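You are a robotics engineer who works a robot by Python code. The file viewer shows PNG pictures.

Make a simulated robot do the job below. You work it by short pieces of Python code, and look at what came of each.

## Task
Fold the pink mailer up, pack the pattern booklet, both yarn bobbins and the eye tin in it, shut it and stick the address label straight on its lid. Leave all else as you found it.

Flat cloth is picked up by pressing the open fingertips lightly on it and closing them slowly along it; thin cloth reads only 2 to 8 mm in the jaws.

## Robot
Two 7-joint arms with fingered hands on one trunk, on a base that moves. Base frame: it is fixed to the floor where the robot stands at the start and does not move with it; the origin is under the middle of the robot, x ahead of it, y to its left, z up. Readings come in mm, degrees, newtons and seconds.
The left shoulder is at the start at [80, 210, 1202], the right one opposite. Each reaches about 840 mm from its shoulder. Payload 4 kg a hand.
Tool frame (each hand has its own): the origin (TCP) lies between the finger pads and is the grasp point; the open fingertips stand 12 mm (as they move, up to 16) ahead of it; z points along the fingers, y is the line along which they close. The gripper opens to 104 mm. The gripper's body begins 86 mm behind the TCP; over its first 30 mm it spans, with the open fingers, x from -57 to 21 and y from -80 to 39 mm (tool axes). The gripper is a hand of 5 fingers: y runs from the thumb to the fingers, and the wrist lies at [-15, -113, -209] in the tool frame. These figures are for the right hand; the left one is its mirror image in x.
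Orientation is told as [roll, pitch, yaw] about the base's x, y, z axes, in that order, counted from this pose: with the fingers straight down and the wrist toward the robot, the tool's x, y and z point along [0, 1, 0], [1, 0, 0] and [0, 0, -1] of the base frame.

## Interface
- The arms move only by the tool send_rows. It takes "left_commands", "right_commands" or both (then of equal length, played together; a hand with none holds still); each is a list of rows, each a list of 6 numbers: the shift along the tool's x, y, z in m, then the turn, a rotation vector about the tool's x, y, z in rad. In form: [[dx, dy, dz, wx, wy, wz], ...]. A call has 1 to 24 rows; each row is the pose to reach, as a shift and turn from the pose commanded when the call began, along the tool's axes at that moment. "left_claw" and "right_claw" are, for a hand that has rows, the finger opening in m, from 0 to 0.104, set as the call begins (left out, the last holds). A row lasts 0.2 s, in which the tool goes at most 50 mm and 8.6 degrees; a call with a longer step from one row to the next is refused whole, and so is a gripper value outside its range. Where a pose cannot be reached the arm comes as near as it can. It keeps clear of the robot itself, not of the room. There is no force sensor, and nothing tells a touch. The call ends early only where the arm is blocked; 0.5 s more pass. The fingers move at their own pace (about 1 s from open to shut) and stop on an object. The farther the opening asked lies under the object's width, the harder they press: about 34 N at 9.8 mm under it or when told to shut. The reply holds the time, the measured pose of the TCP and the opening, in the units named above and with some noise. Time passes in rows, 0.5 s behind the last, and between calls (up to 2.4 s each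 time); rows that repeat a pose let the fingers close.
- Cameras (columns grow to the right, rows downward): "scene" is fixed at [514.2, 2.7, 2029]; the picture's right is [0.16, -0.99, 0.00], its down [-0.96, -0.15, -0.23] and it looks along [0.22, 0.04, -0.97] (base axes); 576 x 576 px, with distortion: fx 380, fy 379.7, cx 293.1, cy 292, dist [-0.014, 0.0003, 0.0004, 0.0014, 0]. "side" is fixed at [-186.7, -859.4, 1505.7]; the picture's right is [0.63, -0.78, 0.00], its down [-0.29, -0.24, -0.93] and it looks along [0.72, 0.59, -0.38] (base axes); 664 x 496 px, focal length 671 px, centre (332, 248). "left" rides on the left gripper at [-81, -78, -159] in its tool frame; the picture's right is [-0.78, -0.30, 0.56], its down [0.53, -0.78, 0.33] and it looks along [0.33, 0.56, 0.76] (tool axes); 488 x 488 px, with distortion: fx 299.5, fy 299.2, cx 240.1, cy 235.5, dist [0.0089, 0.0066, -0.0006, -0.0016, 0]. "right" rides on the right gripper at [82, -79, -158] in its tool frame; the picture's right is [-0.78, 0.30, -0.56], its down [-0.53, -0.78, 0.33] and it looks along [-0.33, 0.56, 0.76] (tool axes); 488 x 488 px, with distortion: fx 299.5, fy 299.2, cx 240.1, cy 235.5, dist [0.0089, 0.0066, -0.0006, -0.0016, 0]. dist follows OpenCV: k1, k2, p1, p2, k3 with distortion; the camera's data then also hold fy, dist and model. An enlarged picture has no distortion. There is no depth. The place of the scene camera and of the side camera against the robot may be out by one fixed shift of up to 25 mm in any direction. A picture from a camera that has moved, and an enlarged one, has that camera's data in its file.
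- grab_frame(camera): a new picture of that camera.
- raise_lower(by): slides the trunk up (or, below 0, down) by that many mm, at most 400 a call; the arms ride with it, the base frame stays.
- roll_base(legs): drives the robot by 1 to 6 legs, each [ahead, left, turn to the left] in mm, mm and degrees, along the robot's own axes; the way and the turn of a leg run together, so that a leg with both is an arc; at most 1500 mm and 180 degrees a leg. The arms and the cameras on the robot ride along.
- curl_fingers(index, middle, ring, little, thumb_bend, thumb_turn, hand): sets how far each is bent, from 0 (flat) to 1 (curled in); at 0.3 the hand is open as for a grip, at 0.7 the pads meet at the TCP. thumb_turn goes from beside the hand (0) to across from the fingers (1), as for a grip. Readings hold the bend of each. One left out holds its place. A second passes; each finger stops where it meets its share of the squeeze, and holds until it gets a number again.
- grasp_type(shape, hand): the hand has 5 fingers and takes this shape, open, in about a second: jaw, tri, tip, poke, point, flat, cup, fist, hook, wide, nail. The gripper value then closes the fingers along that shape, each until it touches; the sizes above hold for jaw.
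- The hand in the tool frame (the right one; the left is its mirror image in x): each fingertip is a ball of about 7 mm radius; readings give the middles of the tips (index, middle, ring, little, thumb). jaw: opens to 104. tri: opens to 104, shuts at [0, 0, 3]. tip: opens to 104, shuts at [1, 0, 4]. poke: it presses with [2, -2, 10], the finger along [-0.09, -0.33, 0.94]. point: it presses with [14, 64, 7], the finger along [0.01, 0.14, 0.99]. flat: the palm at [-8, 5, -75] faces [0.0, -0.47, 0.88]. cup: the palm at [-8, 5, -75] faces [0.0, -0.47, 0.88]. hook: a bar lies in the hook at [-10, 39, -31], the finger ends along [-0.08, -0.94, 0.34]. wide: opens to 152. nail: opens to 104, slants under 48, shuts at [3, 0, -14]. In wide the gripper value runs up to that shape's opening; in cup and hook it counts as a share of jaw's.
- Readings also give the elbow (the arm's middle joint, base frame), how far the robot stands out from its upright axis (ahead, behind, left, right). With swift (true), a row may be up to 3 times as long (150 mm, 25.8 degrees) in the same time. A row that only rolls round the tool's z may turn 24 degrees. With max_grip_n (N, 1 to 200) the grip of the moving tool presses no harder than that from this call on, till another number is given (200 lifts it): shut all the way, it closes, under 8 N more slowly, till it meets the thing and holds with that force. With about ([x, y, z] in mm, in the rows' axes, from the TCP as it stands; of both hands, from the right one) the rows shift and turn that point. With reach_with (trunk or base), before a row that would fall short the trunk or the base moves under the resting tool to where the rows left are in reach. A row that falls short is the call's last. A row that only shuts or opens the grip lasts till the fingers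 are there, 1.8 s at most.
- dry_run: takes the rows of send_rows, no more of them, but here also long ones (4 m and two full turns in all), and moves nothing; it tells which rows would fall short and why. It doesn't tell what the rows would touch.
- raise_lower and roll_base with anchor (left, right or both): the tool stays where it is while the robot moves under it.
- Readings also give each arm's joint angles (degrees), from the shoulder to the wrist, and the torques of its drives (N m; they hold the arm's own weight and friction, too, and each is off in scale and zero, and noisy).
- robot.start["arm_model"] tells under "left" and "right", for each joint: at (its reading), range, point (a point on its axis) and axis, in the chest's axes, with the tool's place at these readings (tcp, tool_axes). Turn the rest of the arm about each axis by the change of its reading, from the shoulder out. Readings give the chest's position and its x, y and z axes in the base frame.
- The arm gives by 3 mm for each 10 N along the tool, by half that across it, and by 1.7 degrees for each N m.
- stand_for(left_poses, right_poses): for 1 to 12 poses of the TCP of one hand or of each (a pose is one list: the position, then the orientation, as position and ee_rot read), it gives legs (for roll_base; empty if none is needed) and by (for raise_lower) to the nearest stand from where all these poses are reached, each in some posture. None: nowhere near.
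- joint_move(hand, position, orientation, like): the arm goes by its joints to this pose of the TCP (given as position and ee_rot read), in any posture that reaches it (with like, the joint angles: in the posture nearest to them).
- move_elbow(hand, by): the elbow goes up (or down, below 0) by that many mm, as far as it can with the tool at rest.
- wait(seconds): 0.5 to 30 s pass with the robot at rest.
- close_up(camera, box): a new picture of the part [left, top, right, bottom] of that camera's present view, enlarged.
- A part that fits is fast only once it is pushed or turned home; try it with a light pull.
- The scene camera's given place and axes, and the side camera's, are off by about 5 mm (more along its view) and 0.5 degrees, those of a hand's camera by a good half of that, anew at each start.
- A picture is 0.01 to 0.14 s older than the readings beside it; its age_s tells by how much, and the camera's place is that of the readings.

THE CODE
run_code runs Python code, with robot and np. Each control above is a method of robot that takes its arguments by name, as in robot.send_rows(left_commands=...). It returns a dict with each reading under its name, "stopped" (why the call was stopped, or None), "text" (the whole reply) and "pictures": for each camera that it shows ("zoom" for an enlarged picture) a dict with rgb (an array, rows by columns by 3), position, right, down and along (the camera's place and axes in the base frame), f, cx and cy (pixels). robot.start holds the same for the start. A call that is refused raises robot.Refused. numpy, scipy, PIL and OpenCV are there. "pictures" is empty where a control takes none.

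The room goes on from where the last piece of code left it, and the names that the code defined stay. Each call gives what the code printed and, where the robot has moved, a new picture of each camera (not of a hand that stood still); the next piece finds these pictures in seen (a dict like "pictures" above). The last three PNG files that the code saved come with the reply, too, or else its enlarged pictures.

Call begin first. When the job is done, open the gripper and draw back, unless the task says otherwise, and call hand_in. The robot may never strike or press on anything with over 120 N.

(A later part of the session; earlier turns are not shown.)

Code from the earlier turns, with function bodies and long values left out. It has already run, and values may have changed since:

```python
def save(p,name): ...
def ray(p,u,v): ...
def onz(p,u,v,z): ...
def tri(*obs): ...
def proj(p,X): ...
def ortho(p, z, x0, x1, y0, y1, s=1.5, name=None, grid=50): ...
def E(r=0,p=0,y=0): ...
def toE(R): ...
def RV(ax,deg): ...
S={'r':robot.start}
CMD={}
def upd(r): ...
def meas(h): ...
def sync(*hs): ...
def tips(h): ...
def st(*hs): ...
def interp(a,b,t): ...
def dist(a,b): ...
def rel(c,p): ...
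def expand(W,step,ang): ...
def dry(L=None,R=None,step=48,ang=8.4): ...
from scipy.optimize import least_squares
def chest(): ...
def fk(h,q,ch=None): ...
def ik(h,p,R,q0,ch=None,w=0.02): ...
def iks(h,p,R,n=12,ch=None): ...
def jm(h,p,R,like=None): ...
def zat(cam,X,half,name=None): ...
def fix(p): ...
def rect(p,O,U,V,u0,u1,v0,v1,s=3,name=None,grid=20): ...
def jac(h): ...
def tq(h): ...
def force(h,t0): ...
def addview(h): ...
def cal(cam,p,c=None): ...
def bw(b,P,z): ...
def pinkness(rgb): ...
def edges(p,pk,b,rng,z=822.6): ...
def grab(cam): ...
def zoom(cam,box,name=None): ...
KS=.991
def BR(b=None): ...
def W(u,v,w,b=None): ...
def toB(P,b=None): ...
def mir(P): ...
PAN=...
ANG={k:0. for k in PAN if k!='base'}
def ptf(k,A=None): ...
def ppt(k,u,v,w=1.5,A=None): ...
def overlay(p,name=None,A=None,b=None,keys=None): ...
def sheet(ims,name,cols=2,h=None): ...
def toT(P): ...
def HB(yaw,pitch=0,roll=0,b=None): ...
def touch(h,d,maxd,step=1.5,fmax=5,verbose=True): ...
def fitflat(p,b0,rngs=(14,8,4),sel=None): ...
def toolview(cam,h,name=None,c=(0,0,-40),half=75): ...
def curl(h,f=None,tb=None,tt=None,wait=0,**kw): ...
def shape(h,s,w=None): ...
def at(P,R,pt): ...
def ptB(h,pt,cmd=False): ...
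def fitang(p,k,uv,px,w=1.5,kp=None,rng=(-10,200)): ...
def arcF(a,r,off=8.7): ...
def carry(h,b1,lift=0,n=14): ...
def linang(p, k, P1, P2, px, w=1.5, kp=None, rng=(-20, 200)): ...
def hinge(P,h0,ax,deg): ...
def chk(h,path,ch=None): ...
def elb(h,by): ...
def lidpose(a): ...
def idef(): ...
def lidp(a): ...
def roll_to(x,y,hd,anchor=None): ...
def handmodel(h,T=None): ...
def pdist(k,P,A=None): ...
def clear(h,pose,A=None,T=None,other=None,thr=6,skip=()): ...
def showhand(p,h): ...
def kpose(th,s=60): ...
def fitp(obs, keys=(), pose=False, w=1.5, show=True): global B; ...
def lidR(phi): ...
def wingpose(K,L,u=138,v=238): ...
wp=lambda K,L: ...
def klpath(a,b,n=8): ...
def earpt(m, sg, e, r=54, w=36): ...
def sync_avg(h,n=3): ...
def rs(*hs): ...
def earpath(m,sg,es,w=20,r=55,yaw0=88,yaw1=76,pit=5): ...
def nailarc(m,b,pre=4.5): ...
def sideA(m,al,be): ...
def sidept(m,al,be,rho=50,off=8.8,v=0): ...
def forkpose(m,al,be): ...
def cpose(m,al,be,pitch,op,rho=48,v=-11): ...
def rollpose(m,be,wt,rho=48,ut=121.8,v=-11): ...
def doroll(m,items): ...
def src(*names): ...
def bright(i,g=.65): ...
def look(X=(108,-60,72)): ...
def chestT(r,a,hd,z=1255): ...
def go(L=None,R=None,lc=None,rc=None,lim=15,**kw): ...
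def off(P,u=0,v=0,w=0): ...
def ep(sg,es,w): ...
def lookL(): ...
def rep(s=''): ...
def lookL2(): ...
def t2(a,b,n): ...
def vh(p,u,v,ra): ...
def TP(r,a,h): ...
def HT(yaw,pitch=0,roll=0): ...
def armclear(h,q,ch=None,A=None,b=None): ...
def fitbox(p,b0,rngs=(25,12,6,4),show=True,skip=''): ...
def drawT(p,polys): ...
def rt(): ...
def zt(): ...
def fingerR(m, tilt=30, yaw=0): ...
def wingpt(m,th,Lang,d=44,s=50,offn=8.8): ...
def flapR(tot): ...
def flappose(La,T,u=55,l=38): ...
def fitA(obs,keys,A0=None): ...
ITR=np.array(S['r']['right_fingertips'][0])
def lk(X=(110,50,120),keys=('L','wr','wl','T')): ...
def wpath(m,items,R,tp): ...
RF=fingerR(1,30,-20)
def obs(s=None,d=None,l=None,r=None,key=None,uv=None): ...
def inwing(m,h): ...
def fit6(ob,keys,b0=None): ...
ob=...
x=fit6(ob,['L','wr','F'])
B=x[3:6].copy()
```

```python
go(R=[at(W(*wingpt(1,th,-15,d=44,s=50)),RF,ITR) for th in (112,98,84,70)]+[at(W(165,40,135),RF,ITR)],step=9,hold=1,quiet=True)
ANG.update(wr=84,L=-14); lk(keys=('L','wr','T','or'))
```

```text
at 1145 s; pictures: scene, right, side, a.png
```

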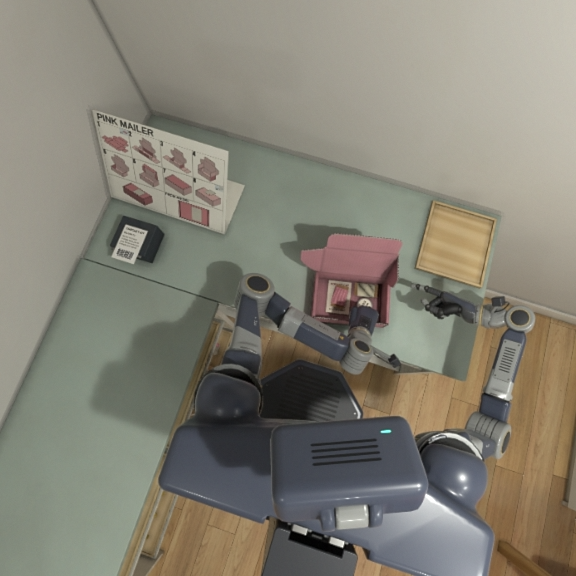

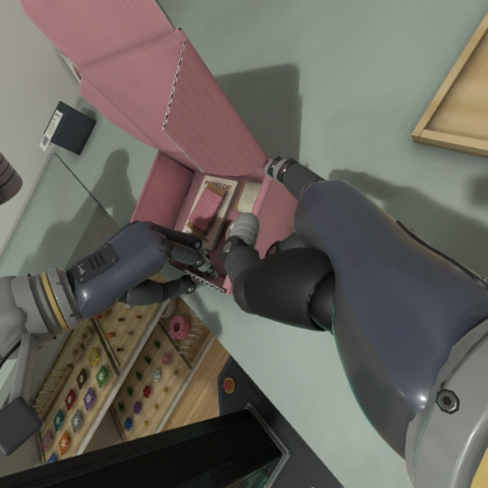

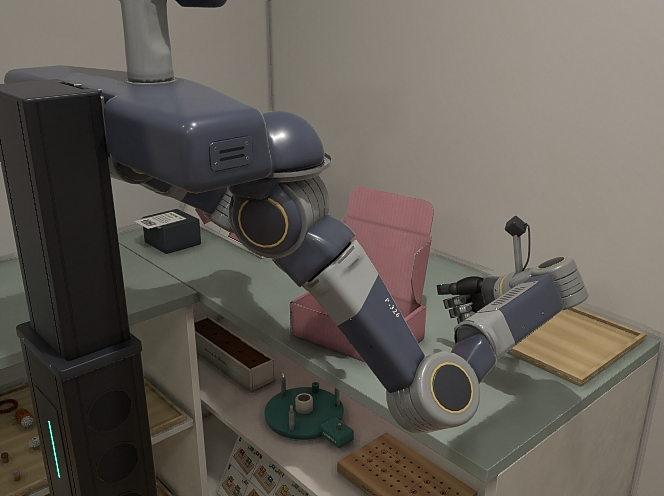

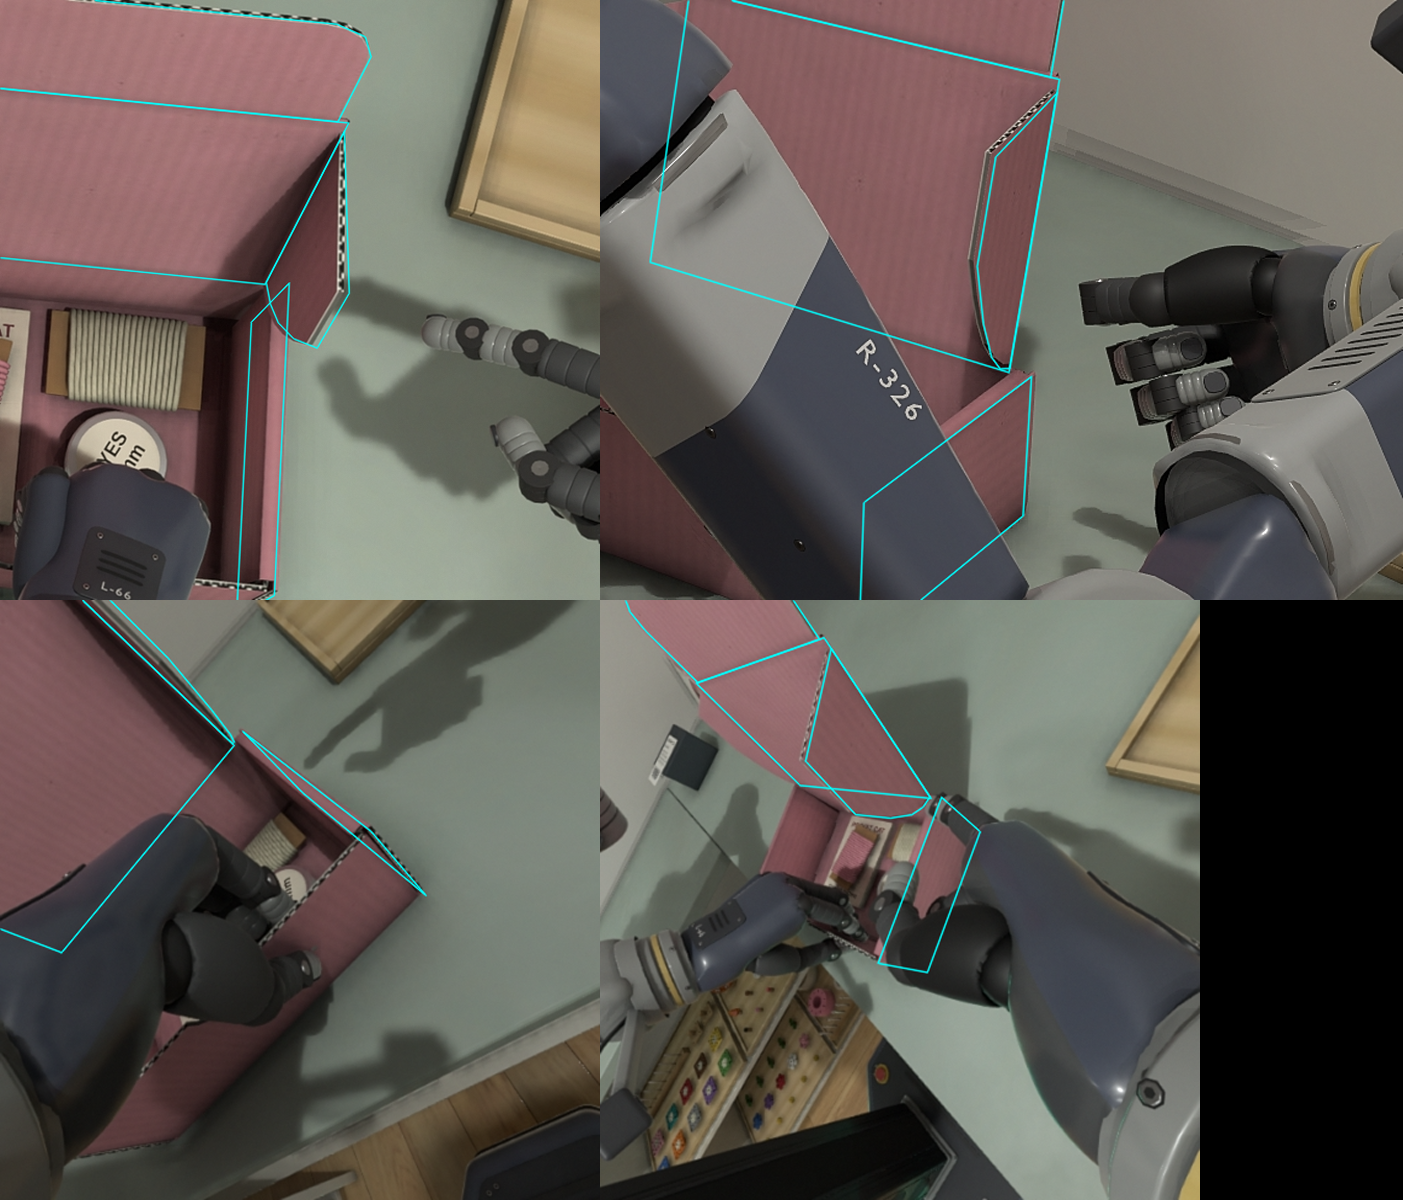

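```python
ANG.update(wr=86)
go(L=off(CMD['left'],0,0,7.5),step=3,quiet=True); go(lc=34,hold=3,quiet=True,max_grip_n=200)
go(L=[off(CMD['left'],0,0,75),(W(-60,-80,150),HB(-15,0)),(W(-240,-40,170),HB(-40,0))],step=28,quiet=True)
go(R=[at(W(215,0,165),RF,ITR),(W(200,-40,190),HB(30,0,25)),(W(170,-60,160),HB(5,0))],quiet=True)
shape('right','jaw',34)
p=zat('scene',W(0,30,60),66); B=fitbox(p,B)
Ph=(W(-45,-73,48),HB(3,-1))
print(clear('right',Ph,other=meas('left'))); chk('right',[off(Ph,0,0,70),Ph])
sheet([overlay(p)],'a.png',1,800)
```

```text
right jaw [[6.1, 24.2, 4.5], [-11.3, 23.6, 3.5], [-27.2, 23.9, 0.3], [-42.1, 26.7, -12.5], [0.1, -24.8, 3.5]]
fitbox [ 788.  -143.2    2.1] T [401. 129.] 48 0.16

right [  10.   79. -104.  118.   36.  -89.  100.] e 0.0 mg 26 elbow [ 267. -120.  355.]
right [  20.   45. -101.  111.    7.  -90.   77.] e 0.0 mg 25 elbow [ 271. -214.  199.]
at 1161 s; pictures: scene, right, left, side, a.png
```

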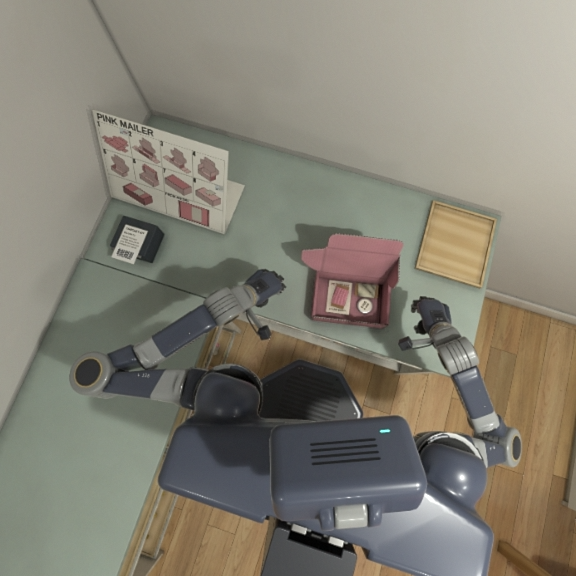

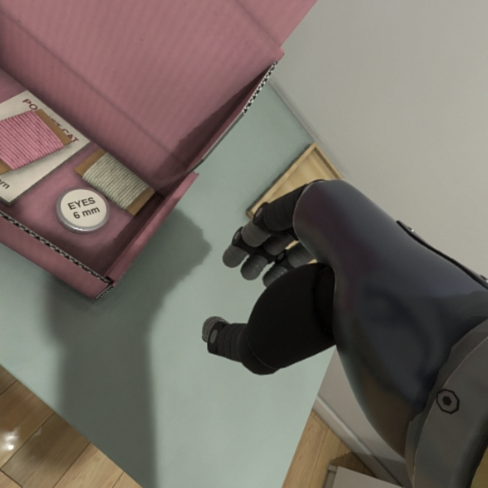

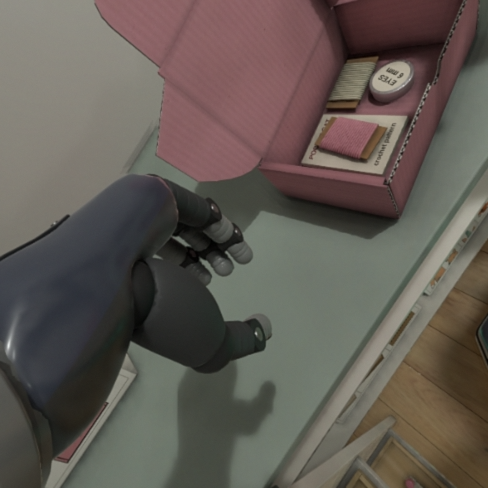

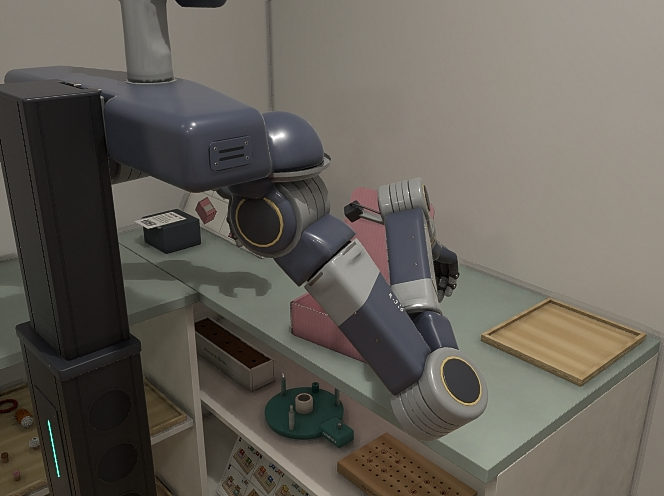

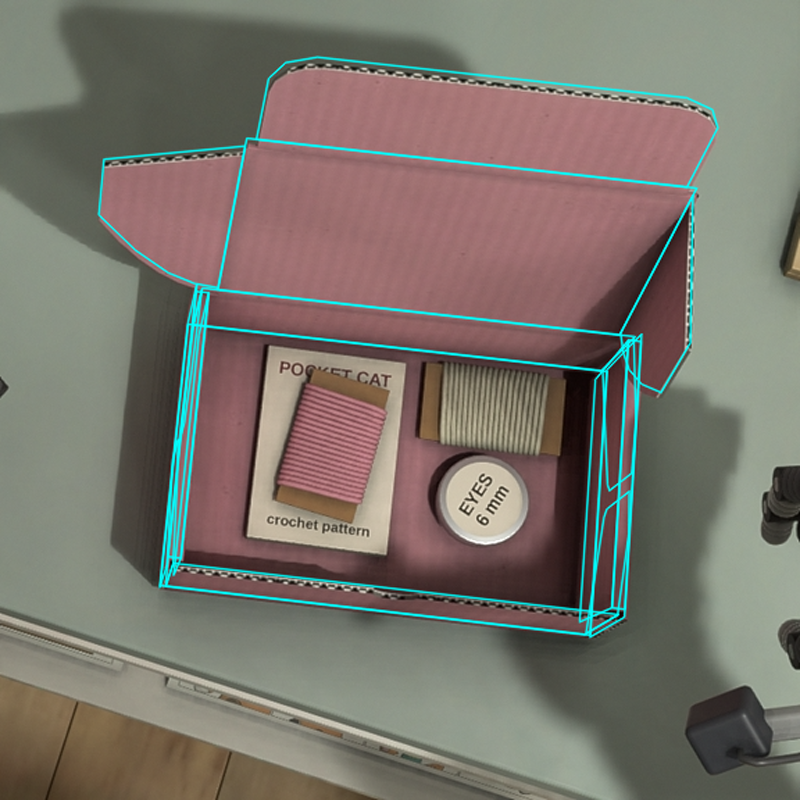

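```python
ANG.update(F=88,L=-12.5)
go(R=[(W(80,-65,150),HB(3,-1)),off(Ph,0,0,75)],step=25,quiet=True); rs('right')
go(R=Ph,step=15,quiet=True)
go(rc=0,max_grip_n=36,hold=5); print(toB(tips('right')).round(1).tolist())
go(R=off(Ph,0,0,-7.5),step=2,hold=1)
p=zat('scene',W(0,30,60),66); PB=p
b=fitbox(p,B+[3,-10,-8],(25,12,6,4))
sheet([overlay(p,b=b),overlay(grab('left'),b=b)],'a.png',2,700)
```

```text
right pos [ 712.8 -100.9  942.1] rot [ 0. -1.  5.] err [-0.6 -0.1 -0.6] aerr [ 0.   0.  -0.1] w 33.0 q [  12.   42.  -81.  119.    9. -104.   65.]
right pos [ 714.3 -100.1  868.6] rot [ 0.  -1.   5.3] err [0.9 0.7 0.9] aerr [-0.  -0.   0.2] w 0.2 q [ 23.  34. -96. 112.  -1. -90.  65.]
[[-51.5, -68.0, 43.4], [-34.9, -68.5, 44.9], [-19.1, -70.0, 48.9], [-3.9, -69.2, 61.1], [-47.4, -79.1, 47.0]]
right pos [ 713.3 -101.   866.4] rot [ 0.1 -1.5  5.2] err [-0.1 -0.2  6.2] aerr [ 0.1 -0.5  0.2] w 0.2 q [ 23.  34. -96. 112.  -1. -90.  66.]
fitbox [ 780.5 -152.    -5.5] T [410. 122.] 39 0.16
at 1169 s; pictures: scene, right, side, a.png
```

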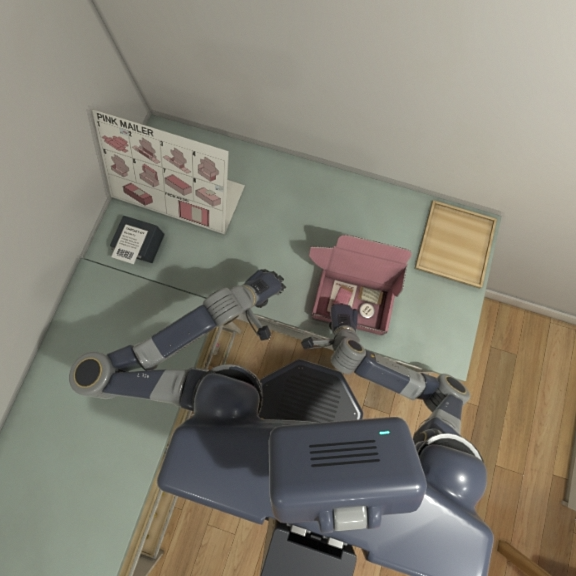

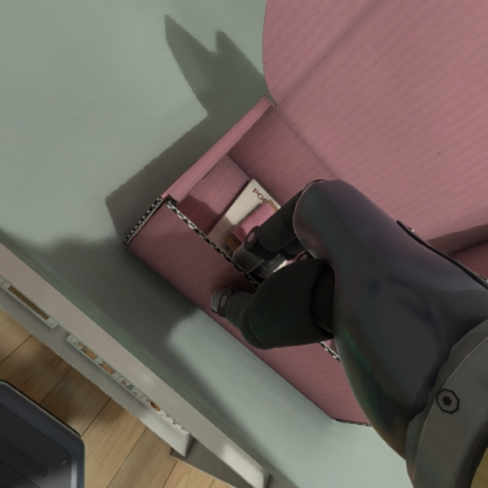

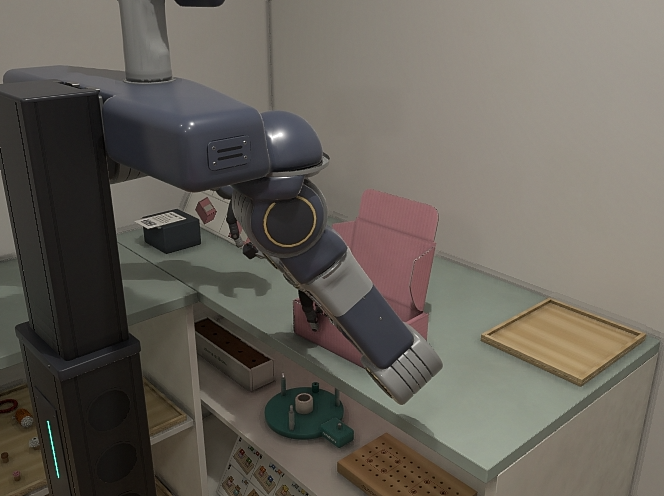

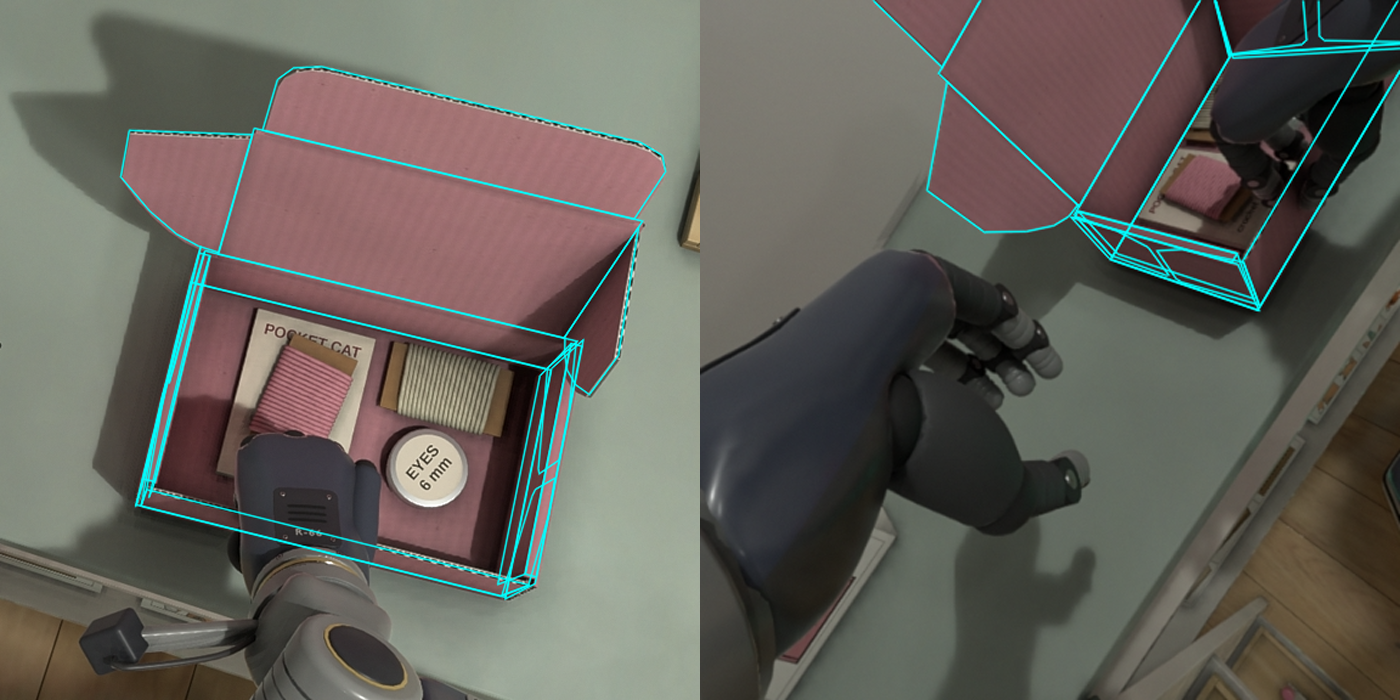

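```python
B=b.copy(); go(R=off(CMD['right'],0,0,-2),quiet=True); print(toT(S['r']['right_elbow']))
shape('left','point'); curl('left',[0.03,None,None,None],wait=.5); ITL=np.array(S['r']['left_fingertips'][0])
LF=fingerR(-1,30,-20)
P0=at(W(*wingpt(-1,-18,-12.5,offn=10)),LF,ITL)
path=[off(P0,-90,-70,30),off(P0,-60,-3,15),off(P0,-30,3,6),P0]
for P in path: print(clear('left',P),toT(P[0]+P[1]@[15,-113,-209]).round())
chk('left',path)
go(L=path,step=22)
lk((-110,50,120),('L','wl','T','ol'))
```

```text
[698.2 -80.8 164.8]
left point [[-14.0, 63.5, -0.2], [9.4, -7.4, -57.9], [25.2, -10.0, -63.0], [36.3, -9.6, -67.0], [-18.2, 31.0, -26.8]]
left [0.02, 1.0, 1.0, 1.0, 0.99, 0.87] [[-11.6, 92.5, -19.1], [9.4, -7.4, -57.9], [25.2, -10.0, -63.0], [36.3, -9.6, -67.0], [-18.2, 31.0, -26.8]]
 [-63.  59. 265.]
 [-37. 127. 250.]
 [ -7. 135. 241.]
 [ 23. 133. 235.]
left [ 88.  56. -84.  86. 117. -89.  11.] e 0.0 mg 19 elbow [-483. -339.  241.]
left [ 72.  53. -75.  74. 112. -87.  12.] e 0.0 mg 28 elbow [-463. -272.  227.]
left [ 69.  50. -75.  76. 108. -84.  14.] e 0.0 mg 31 elbow [-450. -264.  215.]
left [ 67.  47. -75.  79. 105. -81.  17.] e 0.0 mg 34 elbow [-438. -264.  202.]
left pos [812.1  14.8 957.8] rot [-69.7  22.7 -31.6] err [-0.  -0.4  0.2] aerr [0.1 0.1 0.1] w 46.7 q [ 70.  62. -94.  80. 125. -67.  10.]
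at 1178 s; pictures: scene, left, side, a.png
```

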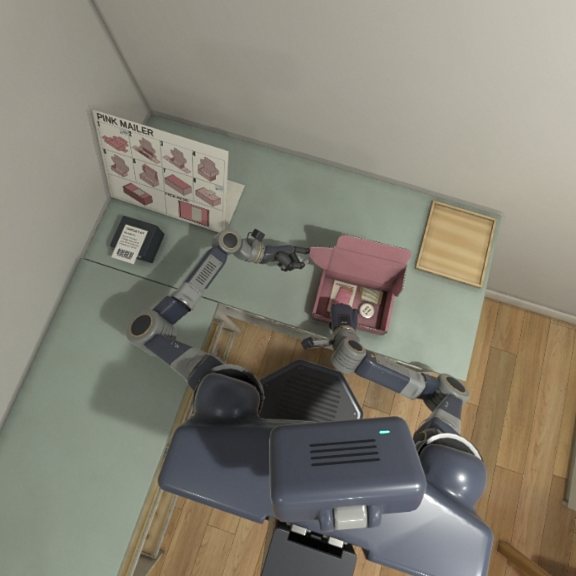

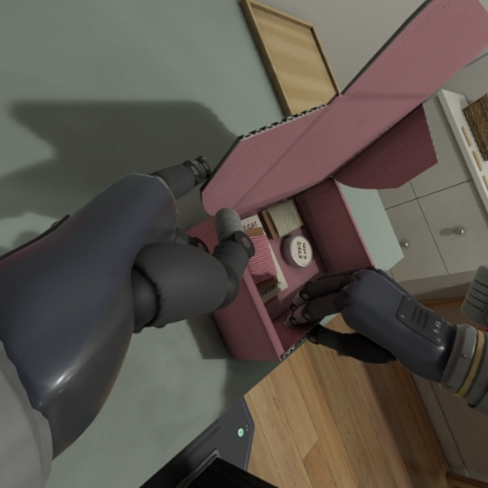

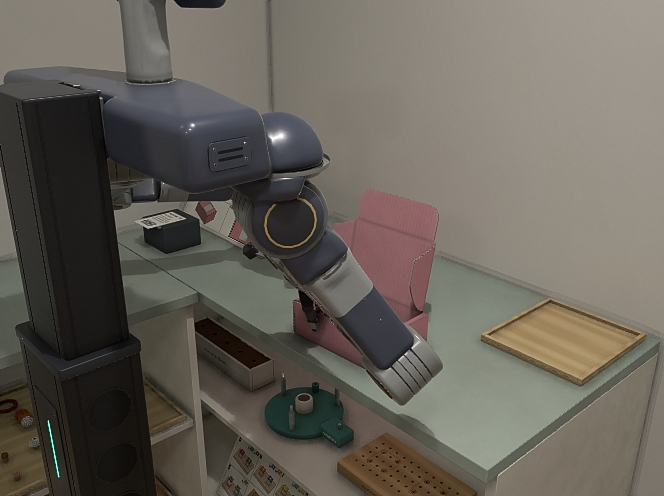

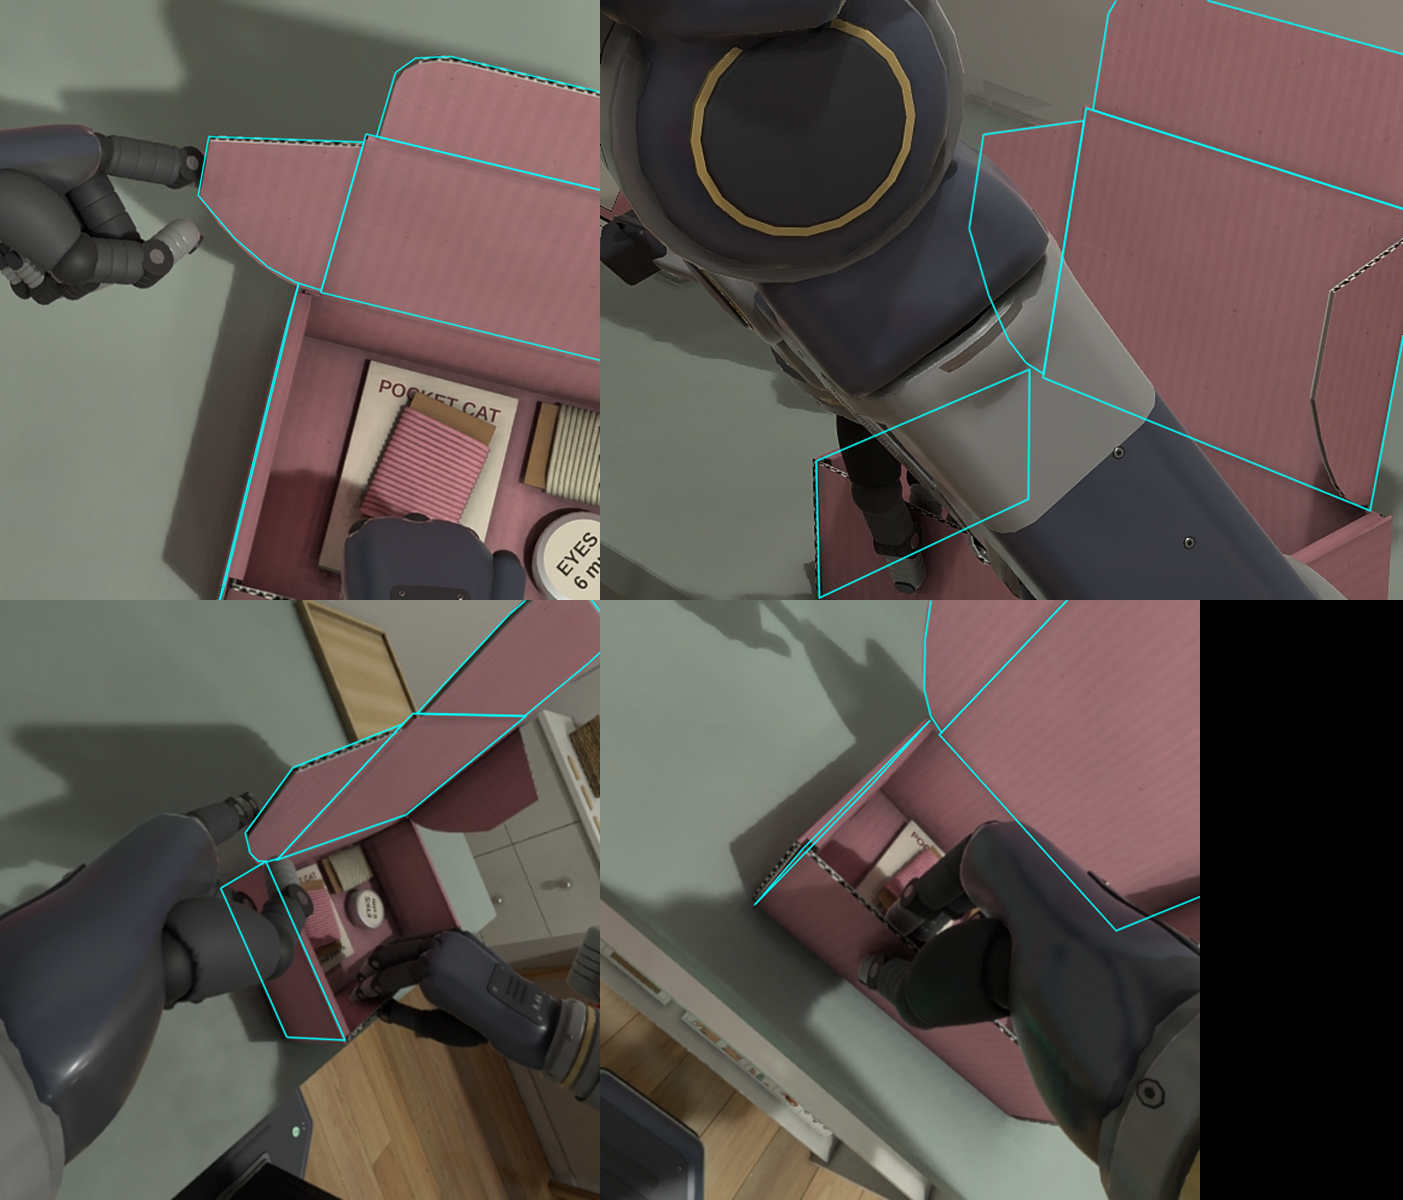

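```python
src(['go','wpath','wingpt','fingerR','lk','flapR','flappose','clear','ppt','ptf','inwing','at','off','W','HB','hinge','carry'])
print(B,ANG); st()
```

```text
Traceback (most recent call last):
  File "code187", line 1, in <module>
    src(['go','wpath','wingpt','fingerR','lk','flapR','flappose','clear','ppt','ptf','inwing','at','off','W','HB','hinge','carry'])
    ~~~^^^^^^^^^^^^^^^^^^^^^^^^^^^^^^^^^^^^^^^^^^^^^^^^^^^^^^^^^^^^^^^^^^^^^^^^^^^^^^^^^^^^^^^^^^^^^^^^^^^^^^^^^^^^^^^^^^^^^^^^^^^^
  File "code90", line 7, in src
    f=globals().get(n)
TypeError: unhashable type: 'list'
at 1178 s; pictures: none, as the robot has not moved
```

```python
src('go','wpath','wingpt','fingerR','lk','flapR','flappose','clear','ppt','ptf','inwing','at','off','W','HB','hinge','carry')
print(B,ANG); st()
```

```text
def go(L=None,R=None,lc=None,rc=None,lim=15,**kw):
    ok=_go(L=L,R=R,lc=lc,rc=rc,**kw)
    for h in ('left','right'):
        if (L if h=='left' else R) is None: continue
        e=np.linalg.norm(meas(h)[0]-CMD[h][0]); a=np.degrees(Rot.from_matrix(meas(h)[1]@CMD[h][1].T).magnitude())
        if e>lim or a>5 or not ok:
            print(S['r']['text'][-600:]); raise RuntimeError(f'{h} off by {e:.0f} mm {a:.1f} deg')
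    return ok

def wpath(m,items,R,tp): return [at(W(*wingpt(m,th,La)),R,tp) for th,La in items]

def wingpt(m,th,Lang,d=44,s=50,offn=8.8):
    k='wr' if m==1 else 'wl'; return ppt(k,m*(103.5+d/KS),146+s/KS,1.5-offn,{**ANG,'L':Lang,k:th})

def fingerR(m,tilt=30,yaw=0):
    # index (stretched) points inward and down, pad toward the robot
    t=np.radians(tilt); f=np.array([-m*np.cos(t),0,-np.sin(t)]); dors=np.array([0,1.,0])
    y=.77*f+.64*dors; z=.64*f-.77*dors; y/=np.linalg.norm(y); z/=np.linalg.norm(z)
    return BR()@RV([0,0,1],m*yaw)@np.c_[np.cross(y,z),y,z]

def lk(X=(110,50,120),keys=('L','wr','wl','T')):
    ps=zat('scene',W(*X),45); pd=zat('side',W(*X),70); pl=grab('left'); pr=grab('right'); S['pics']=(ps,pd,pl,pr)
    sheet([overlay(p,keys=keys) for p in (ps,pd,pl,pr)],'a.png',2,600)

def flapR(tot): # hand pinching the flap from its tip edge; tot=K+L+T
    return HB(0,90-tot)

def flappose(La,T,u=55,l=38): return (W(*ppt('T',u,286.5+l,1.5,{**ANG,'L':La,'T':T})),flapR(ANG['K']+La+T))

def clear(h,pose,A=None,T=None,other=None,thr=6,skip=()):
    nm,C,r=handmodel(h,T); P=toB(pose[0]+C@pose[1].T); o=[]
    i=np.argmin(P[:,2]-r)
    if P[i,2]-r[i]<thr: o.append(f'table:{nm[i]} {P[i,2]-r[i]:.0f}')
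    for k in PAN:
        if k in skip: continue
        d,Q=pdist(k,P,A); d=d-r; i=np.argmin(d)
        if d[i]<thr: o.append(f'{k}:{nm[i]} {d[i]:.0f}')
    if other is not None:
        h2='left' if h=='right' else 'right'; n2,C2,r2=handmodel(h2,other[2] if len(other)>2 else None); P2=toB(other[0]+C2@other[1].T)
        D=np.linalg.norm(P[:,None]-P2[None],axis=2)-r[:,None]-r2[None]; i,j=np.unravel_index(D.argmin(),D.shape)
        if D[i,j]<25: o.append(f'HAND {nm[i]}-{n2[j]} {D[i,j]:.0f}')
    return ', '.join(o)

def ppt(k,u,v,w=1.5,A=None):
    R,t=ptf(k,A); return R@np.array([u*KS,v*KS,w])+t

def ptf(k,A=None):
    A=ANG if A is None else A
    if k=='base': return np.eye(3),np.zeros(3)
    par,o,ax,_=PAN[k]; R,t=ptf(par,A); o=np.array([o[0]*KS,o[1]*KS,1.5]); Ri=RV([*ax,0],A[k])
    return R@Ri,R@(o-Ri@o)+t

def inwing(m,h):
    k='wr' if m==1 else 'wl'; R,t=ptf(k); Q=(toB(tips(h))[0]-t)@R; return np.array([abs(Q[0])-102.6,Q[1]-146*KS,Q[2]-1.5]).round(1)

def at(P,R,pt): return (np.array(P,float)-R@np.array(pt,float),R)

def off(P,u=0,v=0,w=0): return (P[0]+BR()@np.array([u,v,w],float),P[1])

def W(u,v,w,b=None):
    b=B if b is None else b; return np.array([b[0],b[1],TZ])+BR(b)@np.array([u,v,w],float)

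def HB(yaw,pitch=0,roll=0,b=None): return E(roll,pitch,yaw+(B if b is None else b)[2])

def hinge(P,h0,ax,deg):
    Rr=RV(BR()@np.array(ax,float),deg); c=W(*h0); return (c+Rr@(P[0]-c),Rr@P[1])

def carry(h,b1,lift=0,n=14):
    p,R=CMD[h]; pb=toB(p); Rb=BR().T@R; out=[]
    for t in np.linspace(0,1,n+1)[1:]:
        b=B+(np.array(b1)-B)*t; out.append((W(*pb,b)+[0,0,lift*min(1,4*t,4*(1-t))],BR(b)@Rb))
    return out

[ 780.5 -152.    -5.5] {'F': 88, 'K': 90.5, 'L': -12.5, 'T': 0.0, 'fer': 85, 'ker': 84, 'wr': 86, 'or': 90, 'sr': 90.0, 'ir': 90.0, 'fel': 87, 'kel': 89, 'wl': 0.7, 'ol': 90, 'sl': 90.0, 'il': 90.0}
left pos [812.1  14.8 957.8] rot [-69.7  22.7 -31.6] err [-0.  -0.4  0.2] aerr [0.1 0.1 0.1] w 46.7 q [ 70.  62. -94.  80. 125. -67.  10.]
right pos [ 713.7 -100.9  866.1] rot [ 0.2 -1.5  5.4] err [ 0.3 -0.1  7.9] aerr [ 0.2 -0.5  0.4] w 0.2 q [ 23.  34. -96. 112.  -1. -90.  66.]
at 1178 s; pictures: none, as the robot has not moved
```

```python
go(L=wpath(-1,[(0,-12),(10,-11),(20,-9),(30,-7),(40,-5),(50,-4),(60,-4),(70,-4),(80,-4)],LF,ITL),step=7)
go(L=[at(W(*wingpt(-1,th,La,d,50)),LF,ITL) for th,La,d in [(92,-3,38),(100,-4,40)]],step=7)
ANG['wl']=98; ANG['L']=-5
lk((-110,50,120),('L','wl','T','ol'))
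```

```text
left pos [739.5  -0.7 964.9] rot [-69.5  22.5 -31. ] err [ 0.9 -0.5 -1. ] aerr [ 0.1 -0.2  0.6] w 45.5 q [  83.   62. -103.   98.  120.  -61.   16.]
left pos [740.4 -14.5 966.1] rot [-69.6  22.6 -30.9] err [2.3 0.3 0.2] aerr [ 0.1 -0.1  0.7] w 45.9 q [  81.   61. -103.  100.  119.  -59.   18.]
at 1184 s; pictures: scene, left, side, a.png
```

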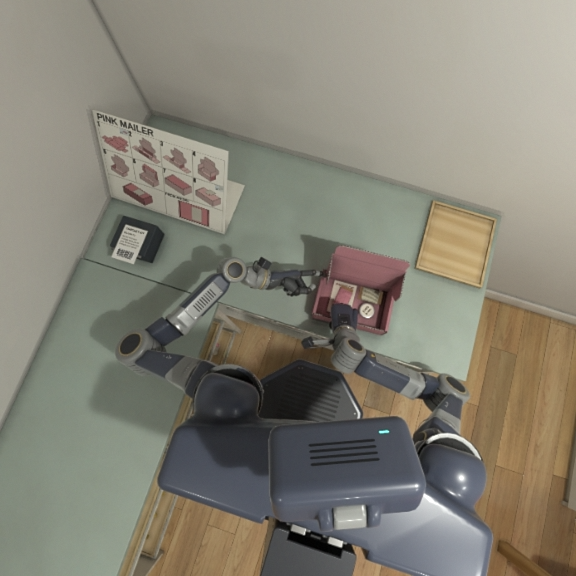

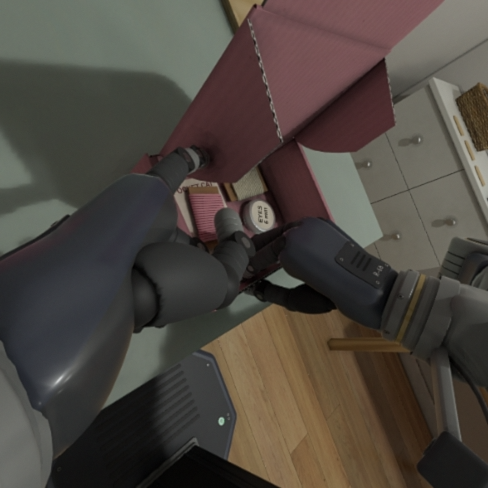

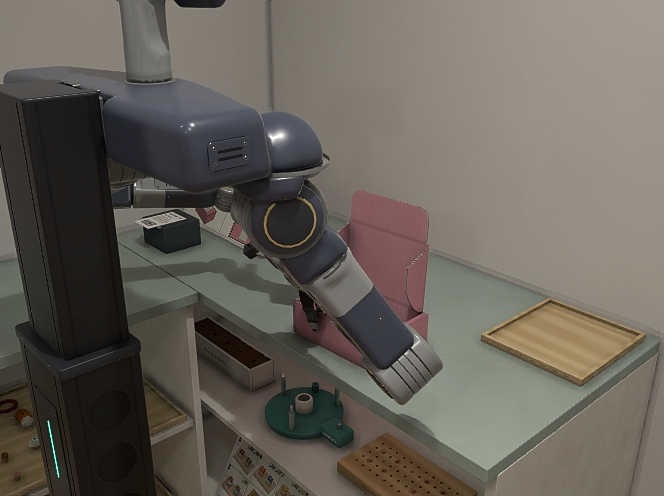

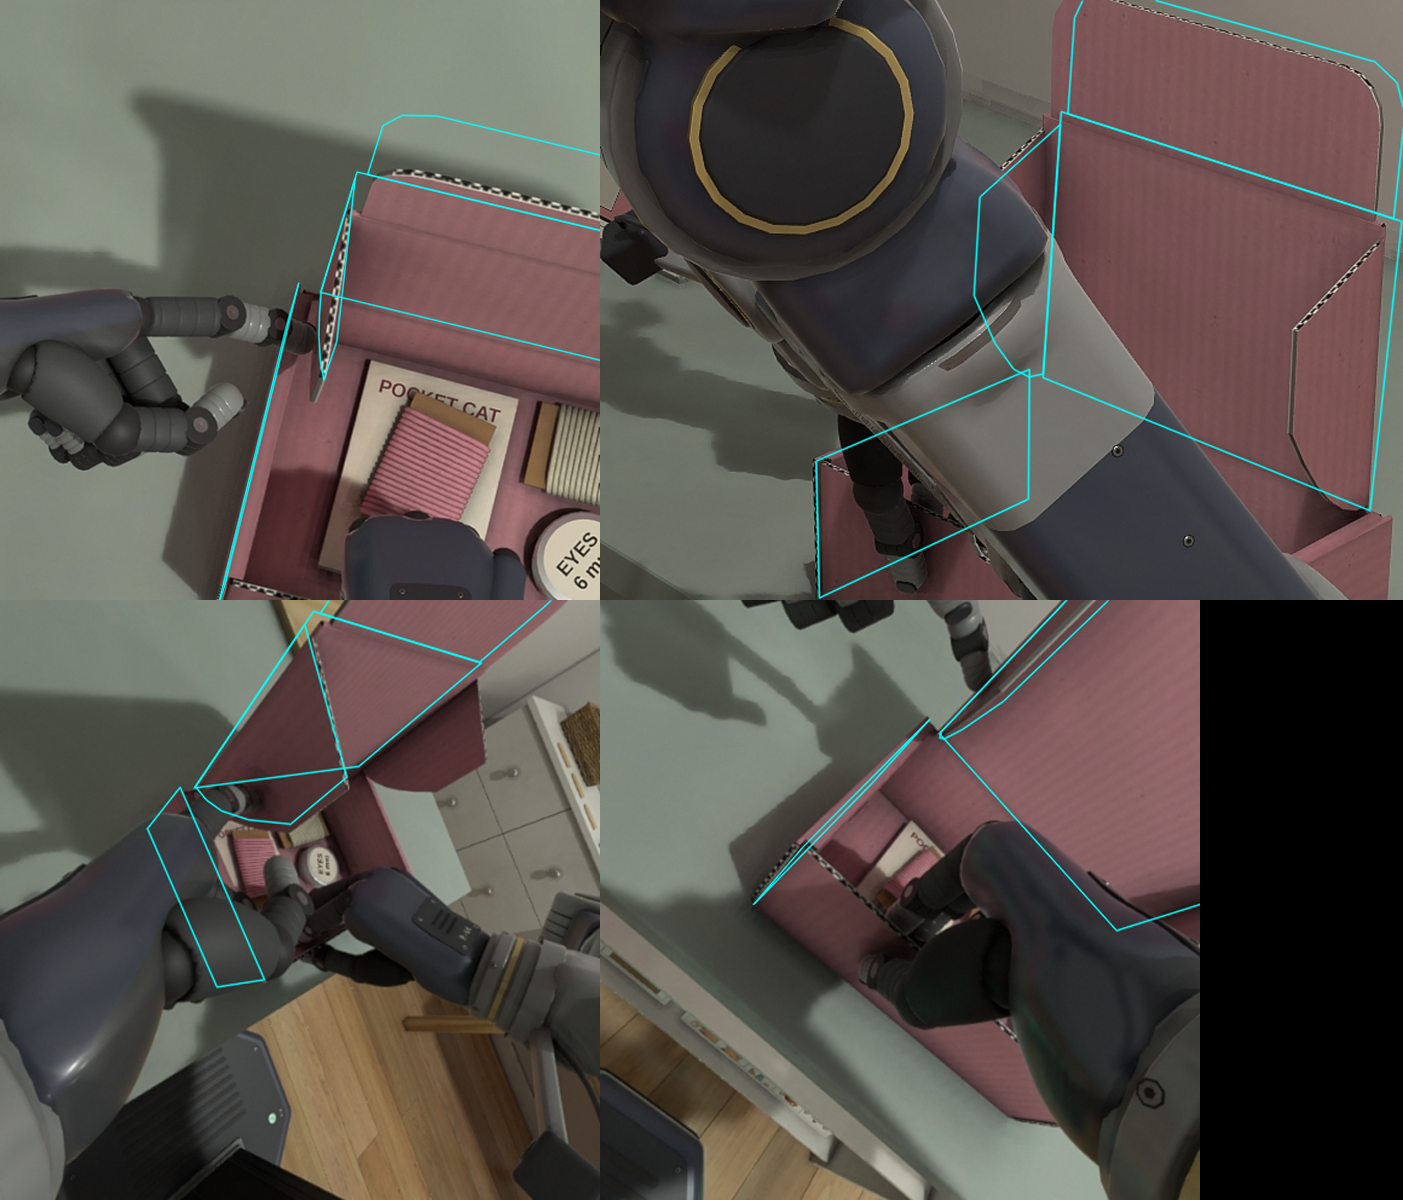

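```python
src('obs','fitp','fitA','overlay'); print({k:(v[0],v[1],v[2],np.array(v[3]).tolist()) for k,v in PAN.items() if k in('K','L','T','wl','wr','F')}, KS)
for L_ in (0,2):
    pass
A2={**ANG,'L':1,'wl':97}
sheet([overlay(p,A=A2,keys=('L','wl','T','ol')) for p in S['pics']],'a.png',2,600)
```

```text
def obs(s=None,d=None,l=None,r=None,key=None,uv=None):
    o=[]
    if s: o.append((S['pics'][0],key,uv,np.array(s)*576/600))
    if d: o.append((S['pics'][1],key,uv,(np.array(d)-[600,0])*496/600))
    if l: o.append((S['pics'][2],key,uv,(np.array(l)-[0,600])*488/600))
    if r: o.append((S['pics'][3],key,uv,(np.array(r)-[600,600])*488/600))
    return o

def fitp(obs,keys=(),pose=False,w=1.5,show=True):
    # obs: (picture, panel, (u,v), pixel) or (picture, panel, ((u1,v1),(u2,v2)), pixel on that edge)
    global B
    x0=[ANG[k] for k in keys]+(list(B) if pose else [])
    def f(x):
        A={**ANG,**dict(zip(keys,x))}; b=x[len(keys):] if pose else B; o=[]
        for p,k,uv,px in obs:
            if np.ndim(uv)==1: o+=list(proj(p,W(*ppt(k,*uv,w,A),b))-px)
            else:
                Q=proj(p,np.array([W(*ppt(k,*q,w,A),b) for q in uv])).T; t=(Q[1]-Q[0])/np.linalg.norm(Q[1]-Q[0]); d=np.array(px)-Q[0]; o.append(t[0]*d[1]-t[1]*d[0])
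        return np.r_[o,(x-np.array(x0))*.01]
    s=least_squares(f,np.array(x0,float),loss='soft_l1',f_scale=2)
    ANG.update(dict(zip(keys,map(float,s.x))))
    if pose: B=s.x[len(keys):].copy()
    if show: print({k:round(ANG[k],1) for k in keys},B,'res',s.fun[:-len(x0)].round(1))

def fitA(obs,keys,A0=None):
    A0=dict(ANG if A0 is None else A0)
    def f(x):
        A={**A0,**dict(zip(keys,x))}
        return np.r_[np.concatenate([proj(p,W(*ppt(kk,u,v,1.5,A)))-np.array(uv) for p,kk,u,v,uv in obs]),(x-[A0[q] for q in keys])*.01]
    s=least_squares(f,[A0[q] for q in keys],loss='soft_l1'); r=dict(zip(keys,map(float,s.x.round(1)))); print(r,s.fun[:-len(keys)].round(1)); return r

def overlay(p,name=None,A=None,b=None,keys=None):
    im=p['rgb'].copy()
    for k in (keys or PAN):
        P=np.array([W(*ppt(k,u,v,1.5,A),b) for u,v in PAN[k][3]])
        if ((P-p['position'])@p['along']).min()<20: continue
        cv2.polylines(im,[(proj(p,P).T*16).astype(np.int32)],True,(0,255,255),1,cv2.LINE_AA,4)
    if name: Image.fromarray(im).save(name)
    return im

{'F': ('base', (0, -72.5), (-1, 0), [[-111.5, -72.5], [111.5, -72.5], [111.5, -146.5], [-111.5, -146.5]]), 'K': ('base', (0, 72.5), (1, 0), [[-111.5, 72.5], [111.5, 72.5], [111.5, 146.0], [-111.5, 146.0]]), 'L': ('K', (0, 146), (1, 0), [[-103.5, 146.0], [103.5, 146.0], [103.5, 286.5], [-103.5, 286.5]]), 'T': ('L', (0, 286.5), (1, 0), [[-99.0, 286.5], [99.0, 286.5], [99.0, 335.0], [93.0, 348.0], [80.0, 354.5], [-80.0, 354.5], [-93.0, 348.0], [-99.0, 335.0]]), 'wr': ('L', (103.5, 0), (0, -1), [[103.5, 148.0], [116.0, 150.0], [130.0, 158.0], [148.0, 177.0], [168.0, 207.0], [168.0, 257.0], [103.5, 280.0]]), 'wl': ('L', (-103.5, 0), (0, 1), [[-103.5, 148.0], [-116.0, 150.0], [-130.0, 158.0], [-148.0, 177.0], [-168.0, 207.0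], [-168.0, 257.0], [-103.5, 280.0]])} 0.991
at 1184 s; pictures: a.png
```

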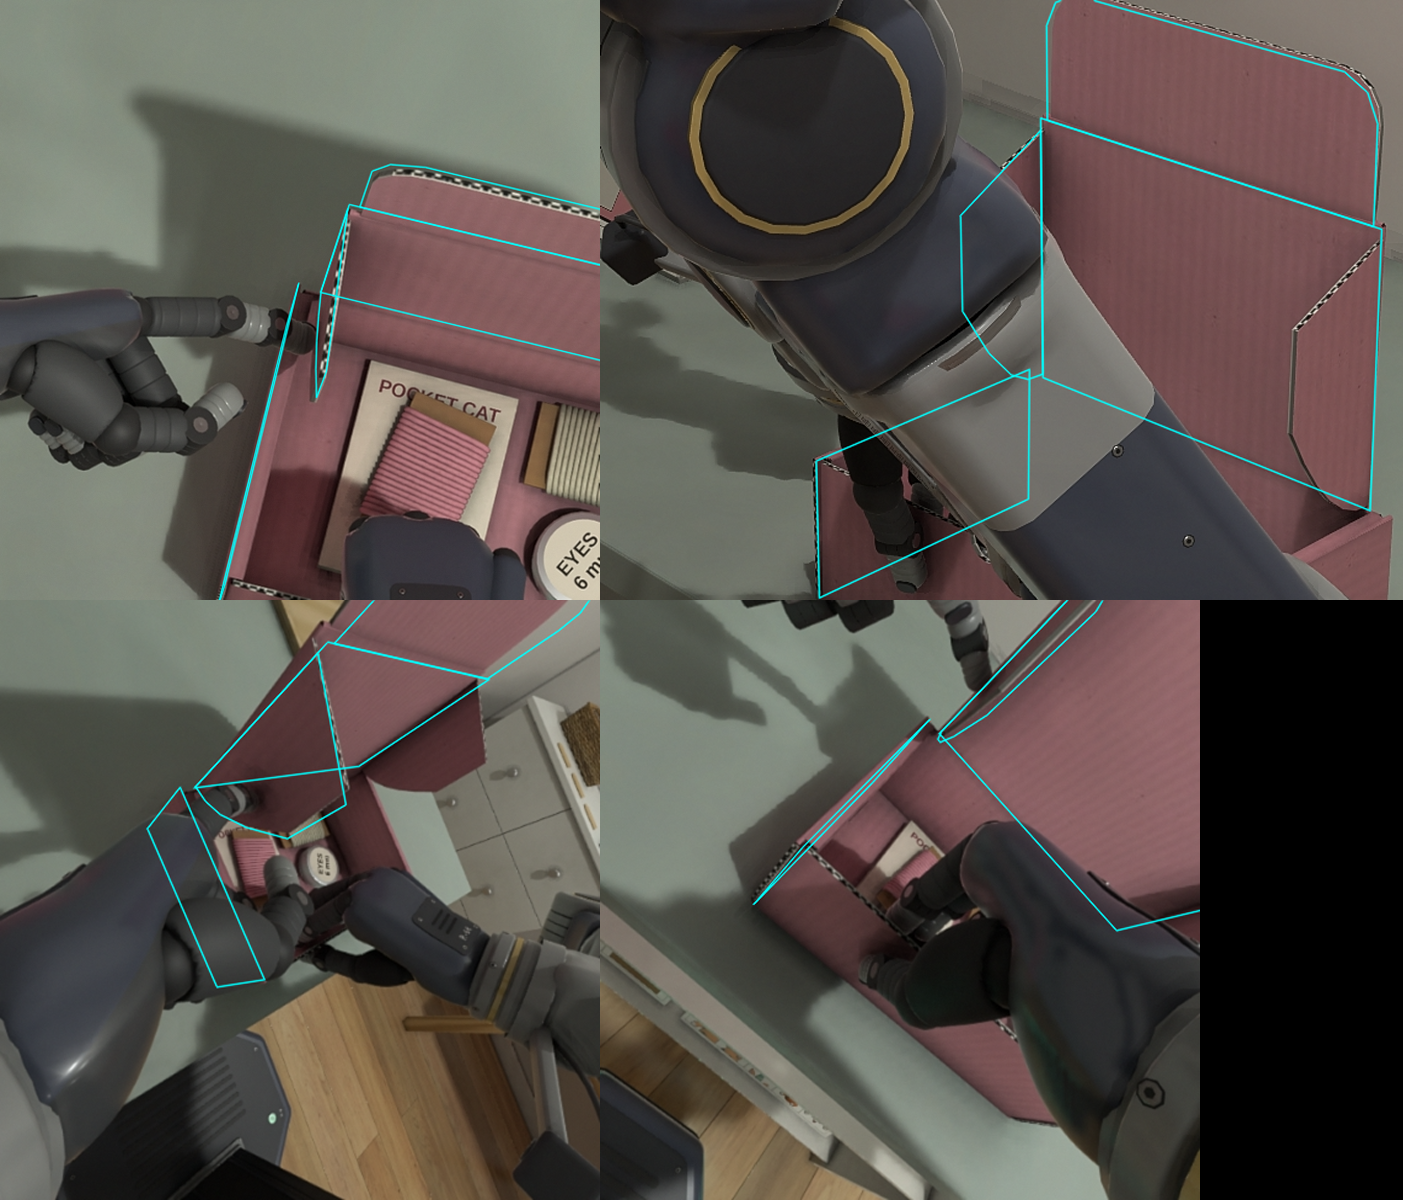

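```python
go(L=[at(W(*wingpt(-1,th,La,d,50)),LF,ITL) for th,La,d in [(110,-8,42),(118,-13,44),(124,-16,45)]],step=6)
ANG['wl']=120; ANG['L']=-14
lk((-80,50,120),('L','wl','T','ol'))
```

```text
left pos [747.3 -35.4 971.8] rot [-69.6  22.7 -31.3] err [ 0.7 -0.1 -1.1] aerr [0.2 0.  0.3] w 47.3 q [  76.   62. -102.   99.  119.  -56.   21.]
at 1186 s; pictures: scene, left, side, a.png
```

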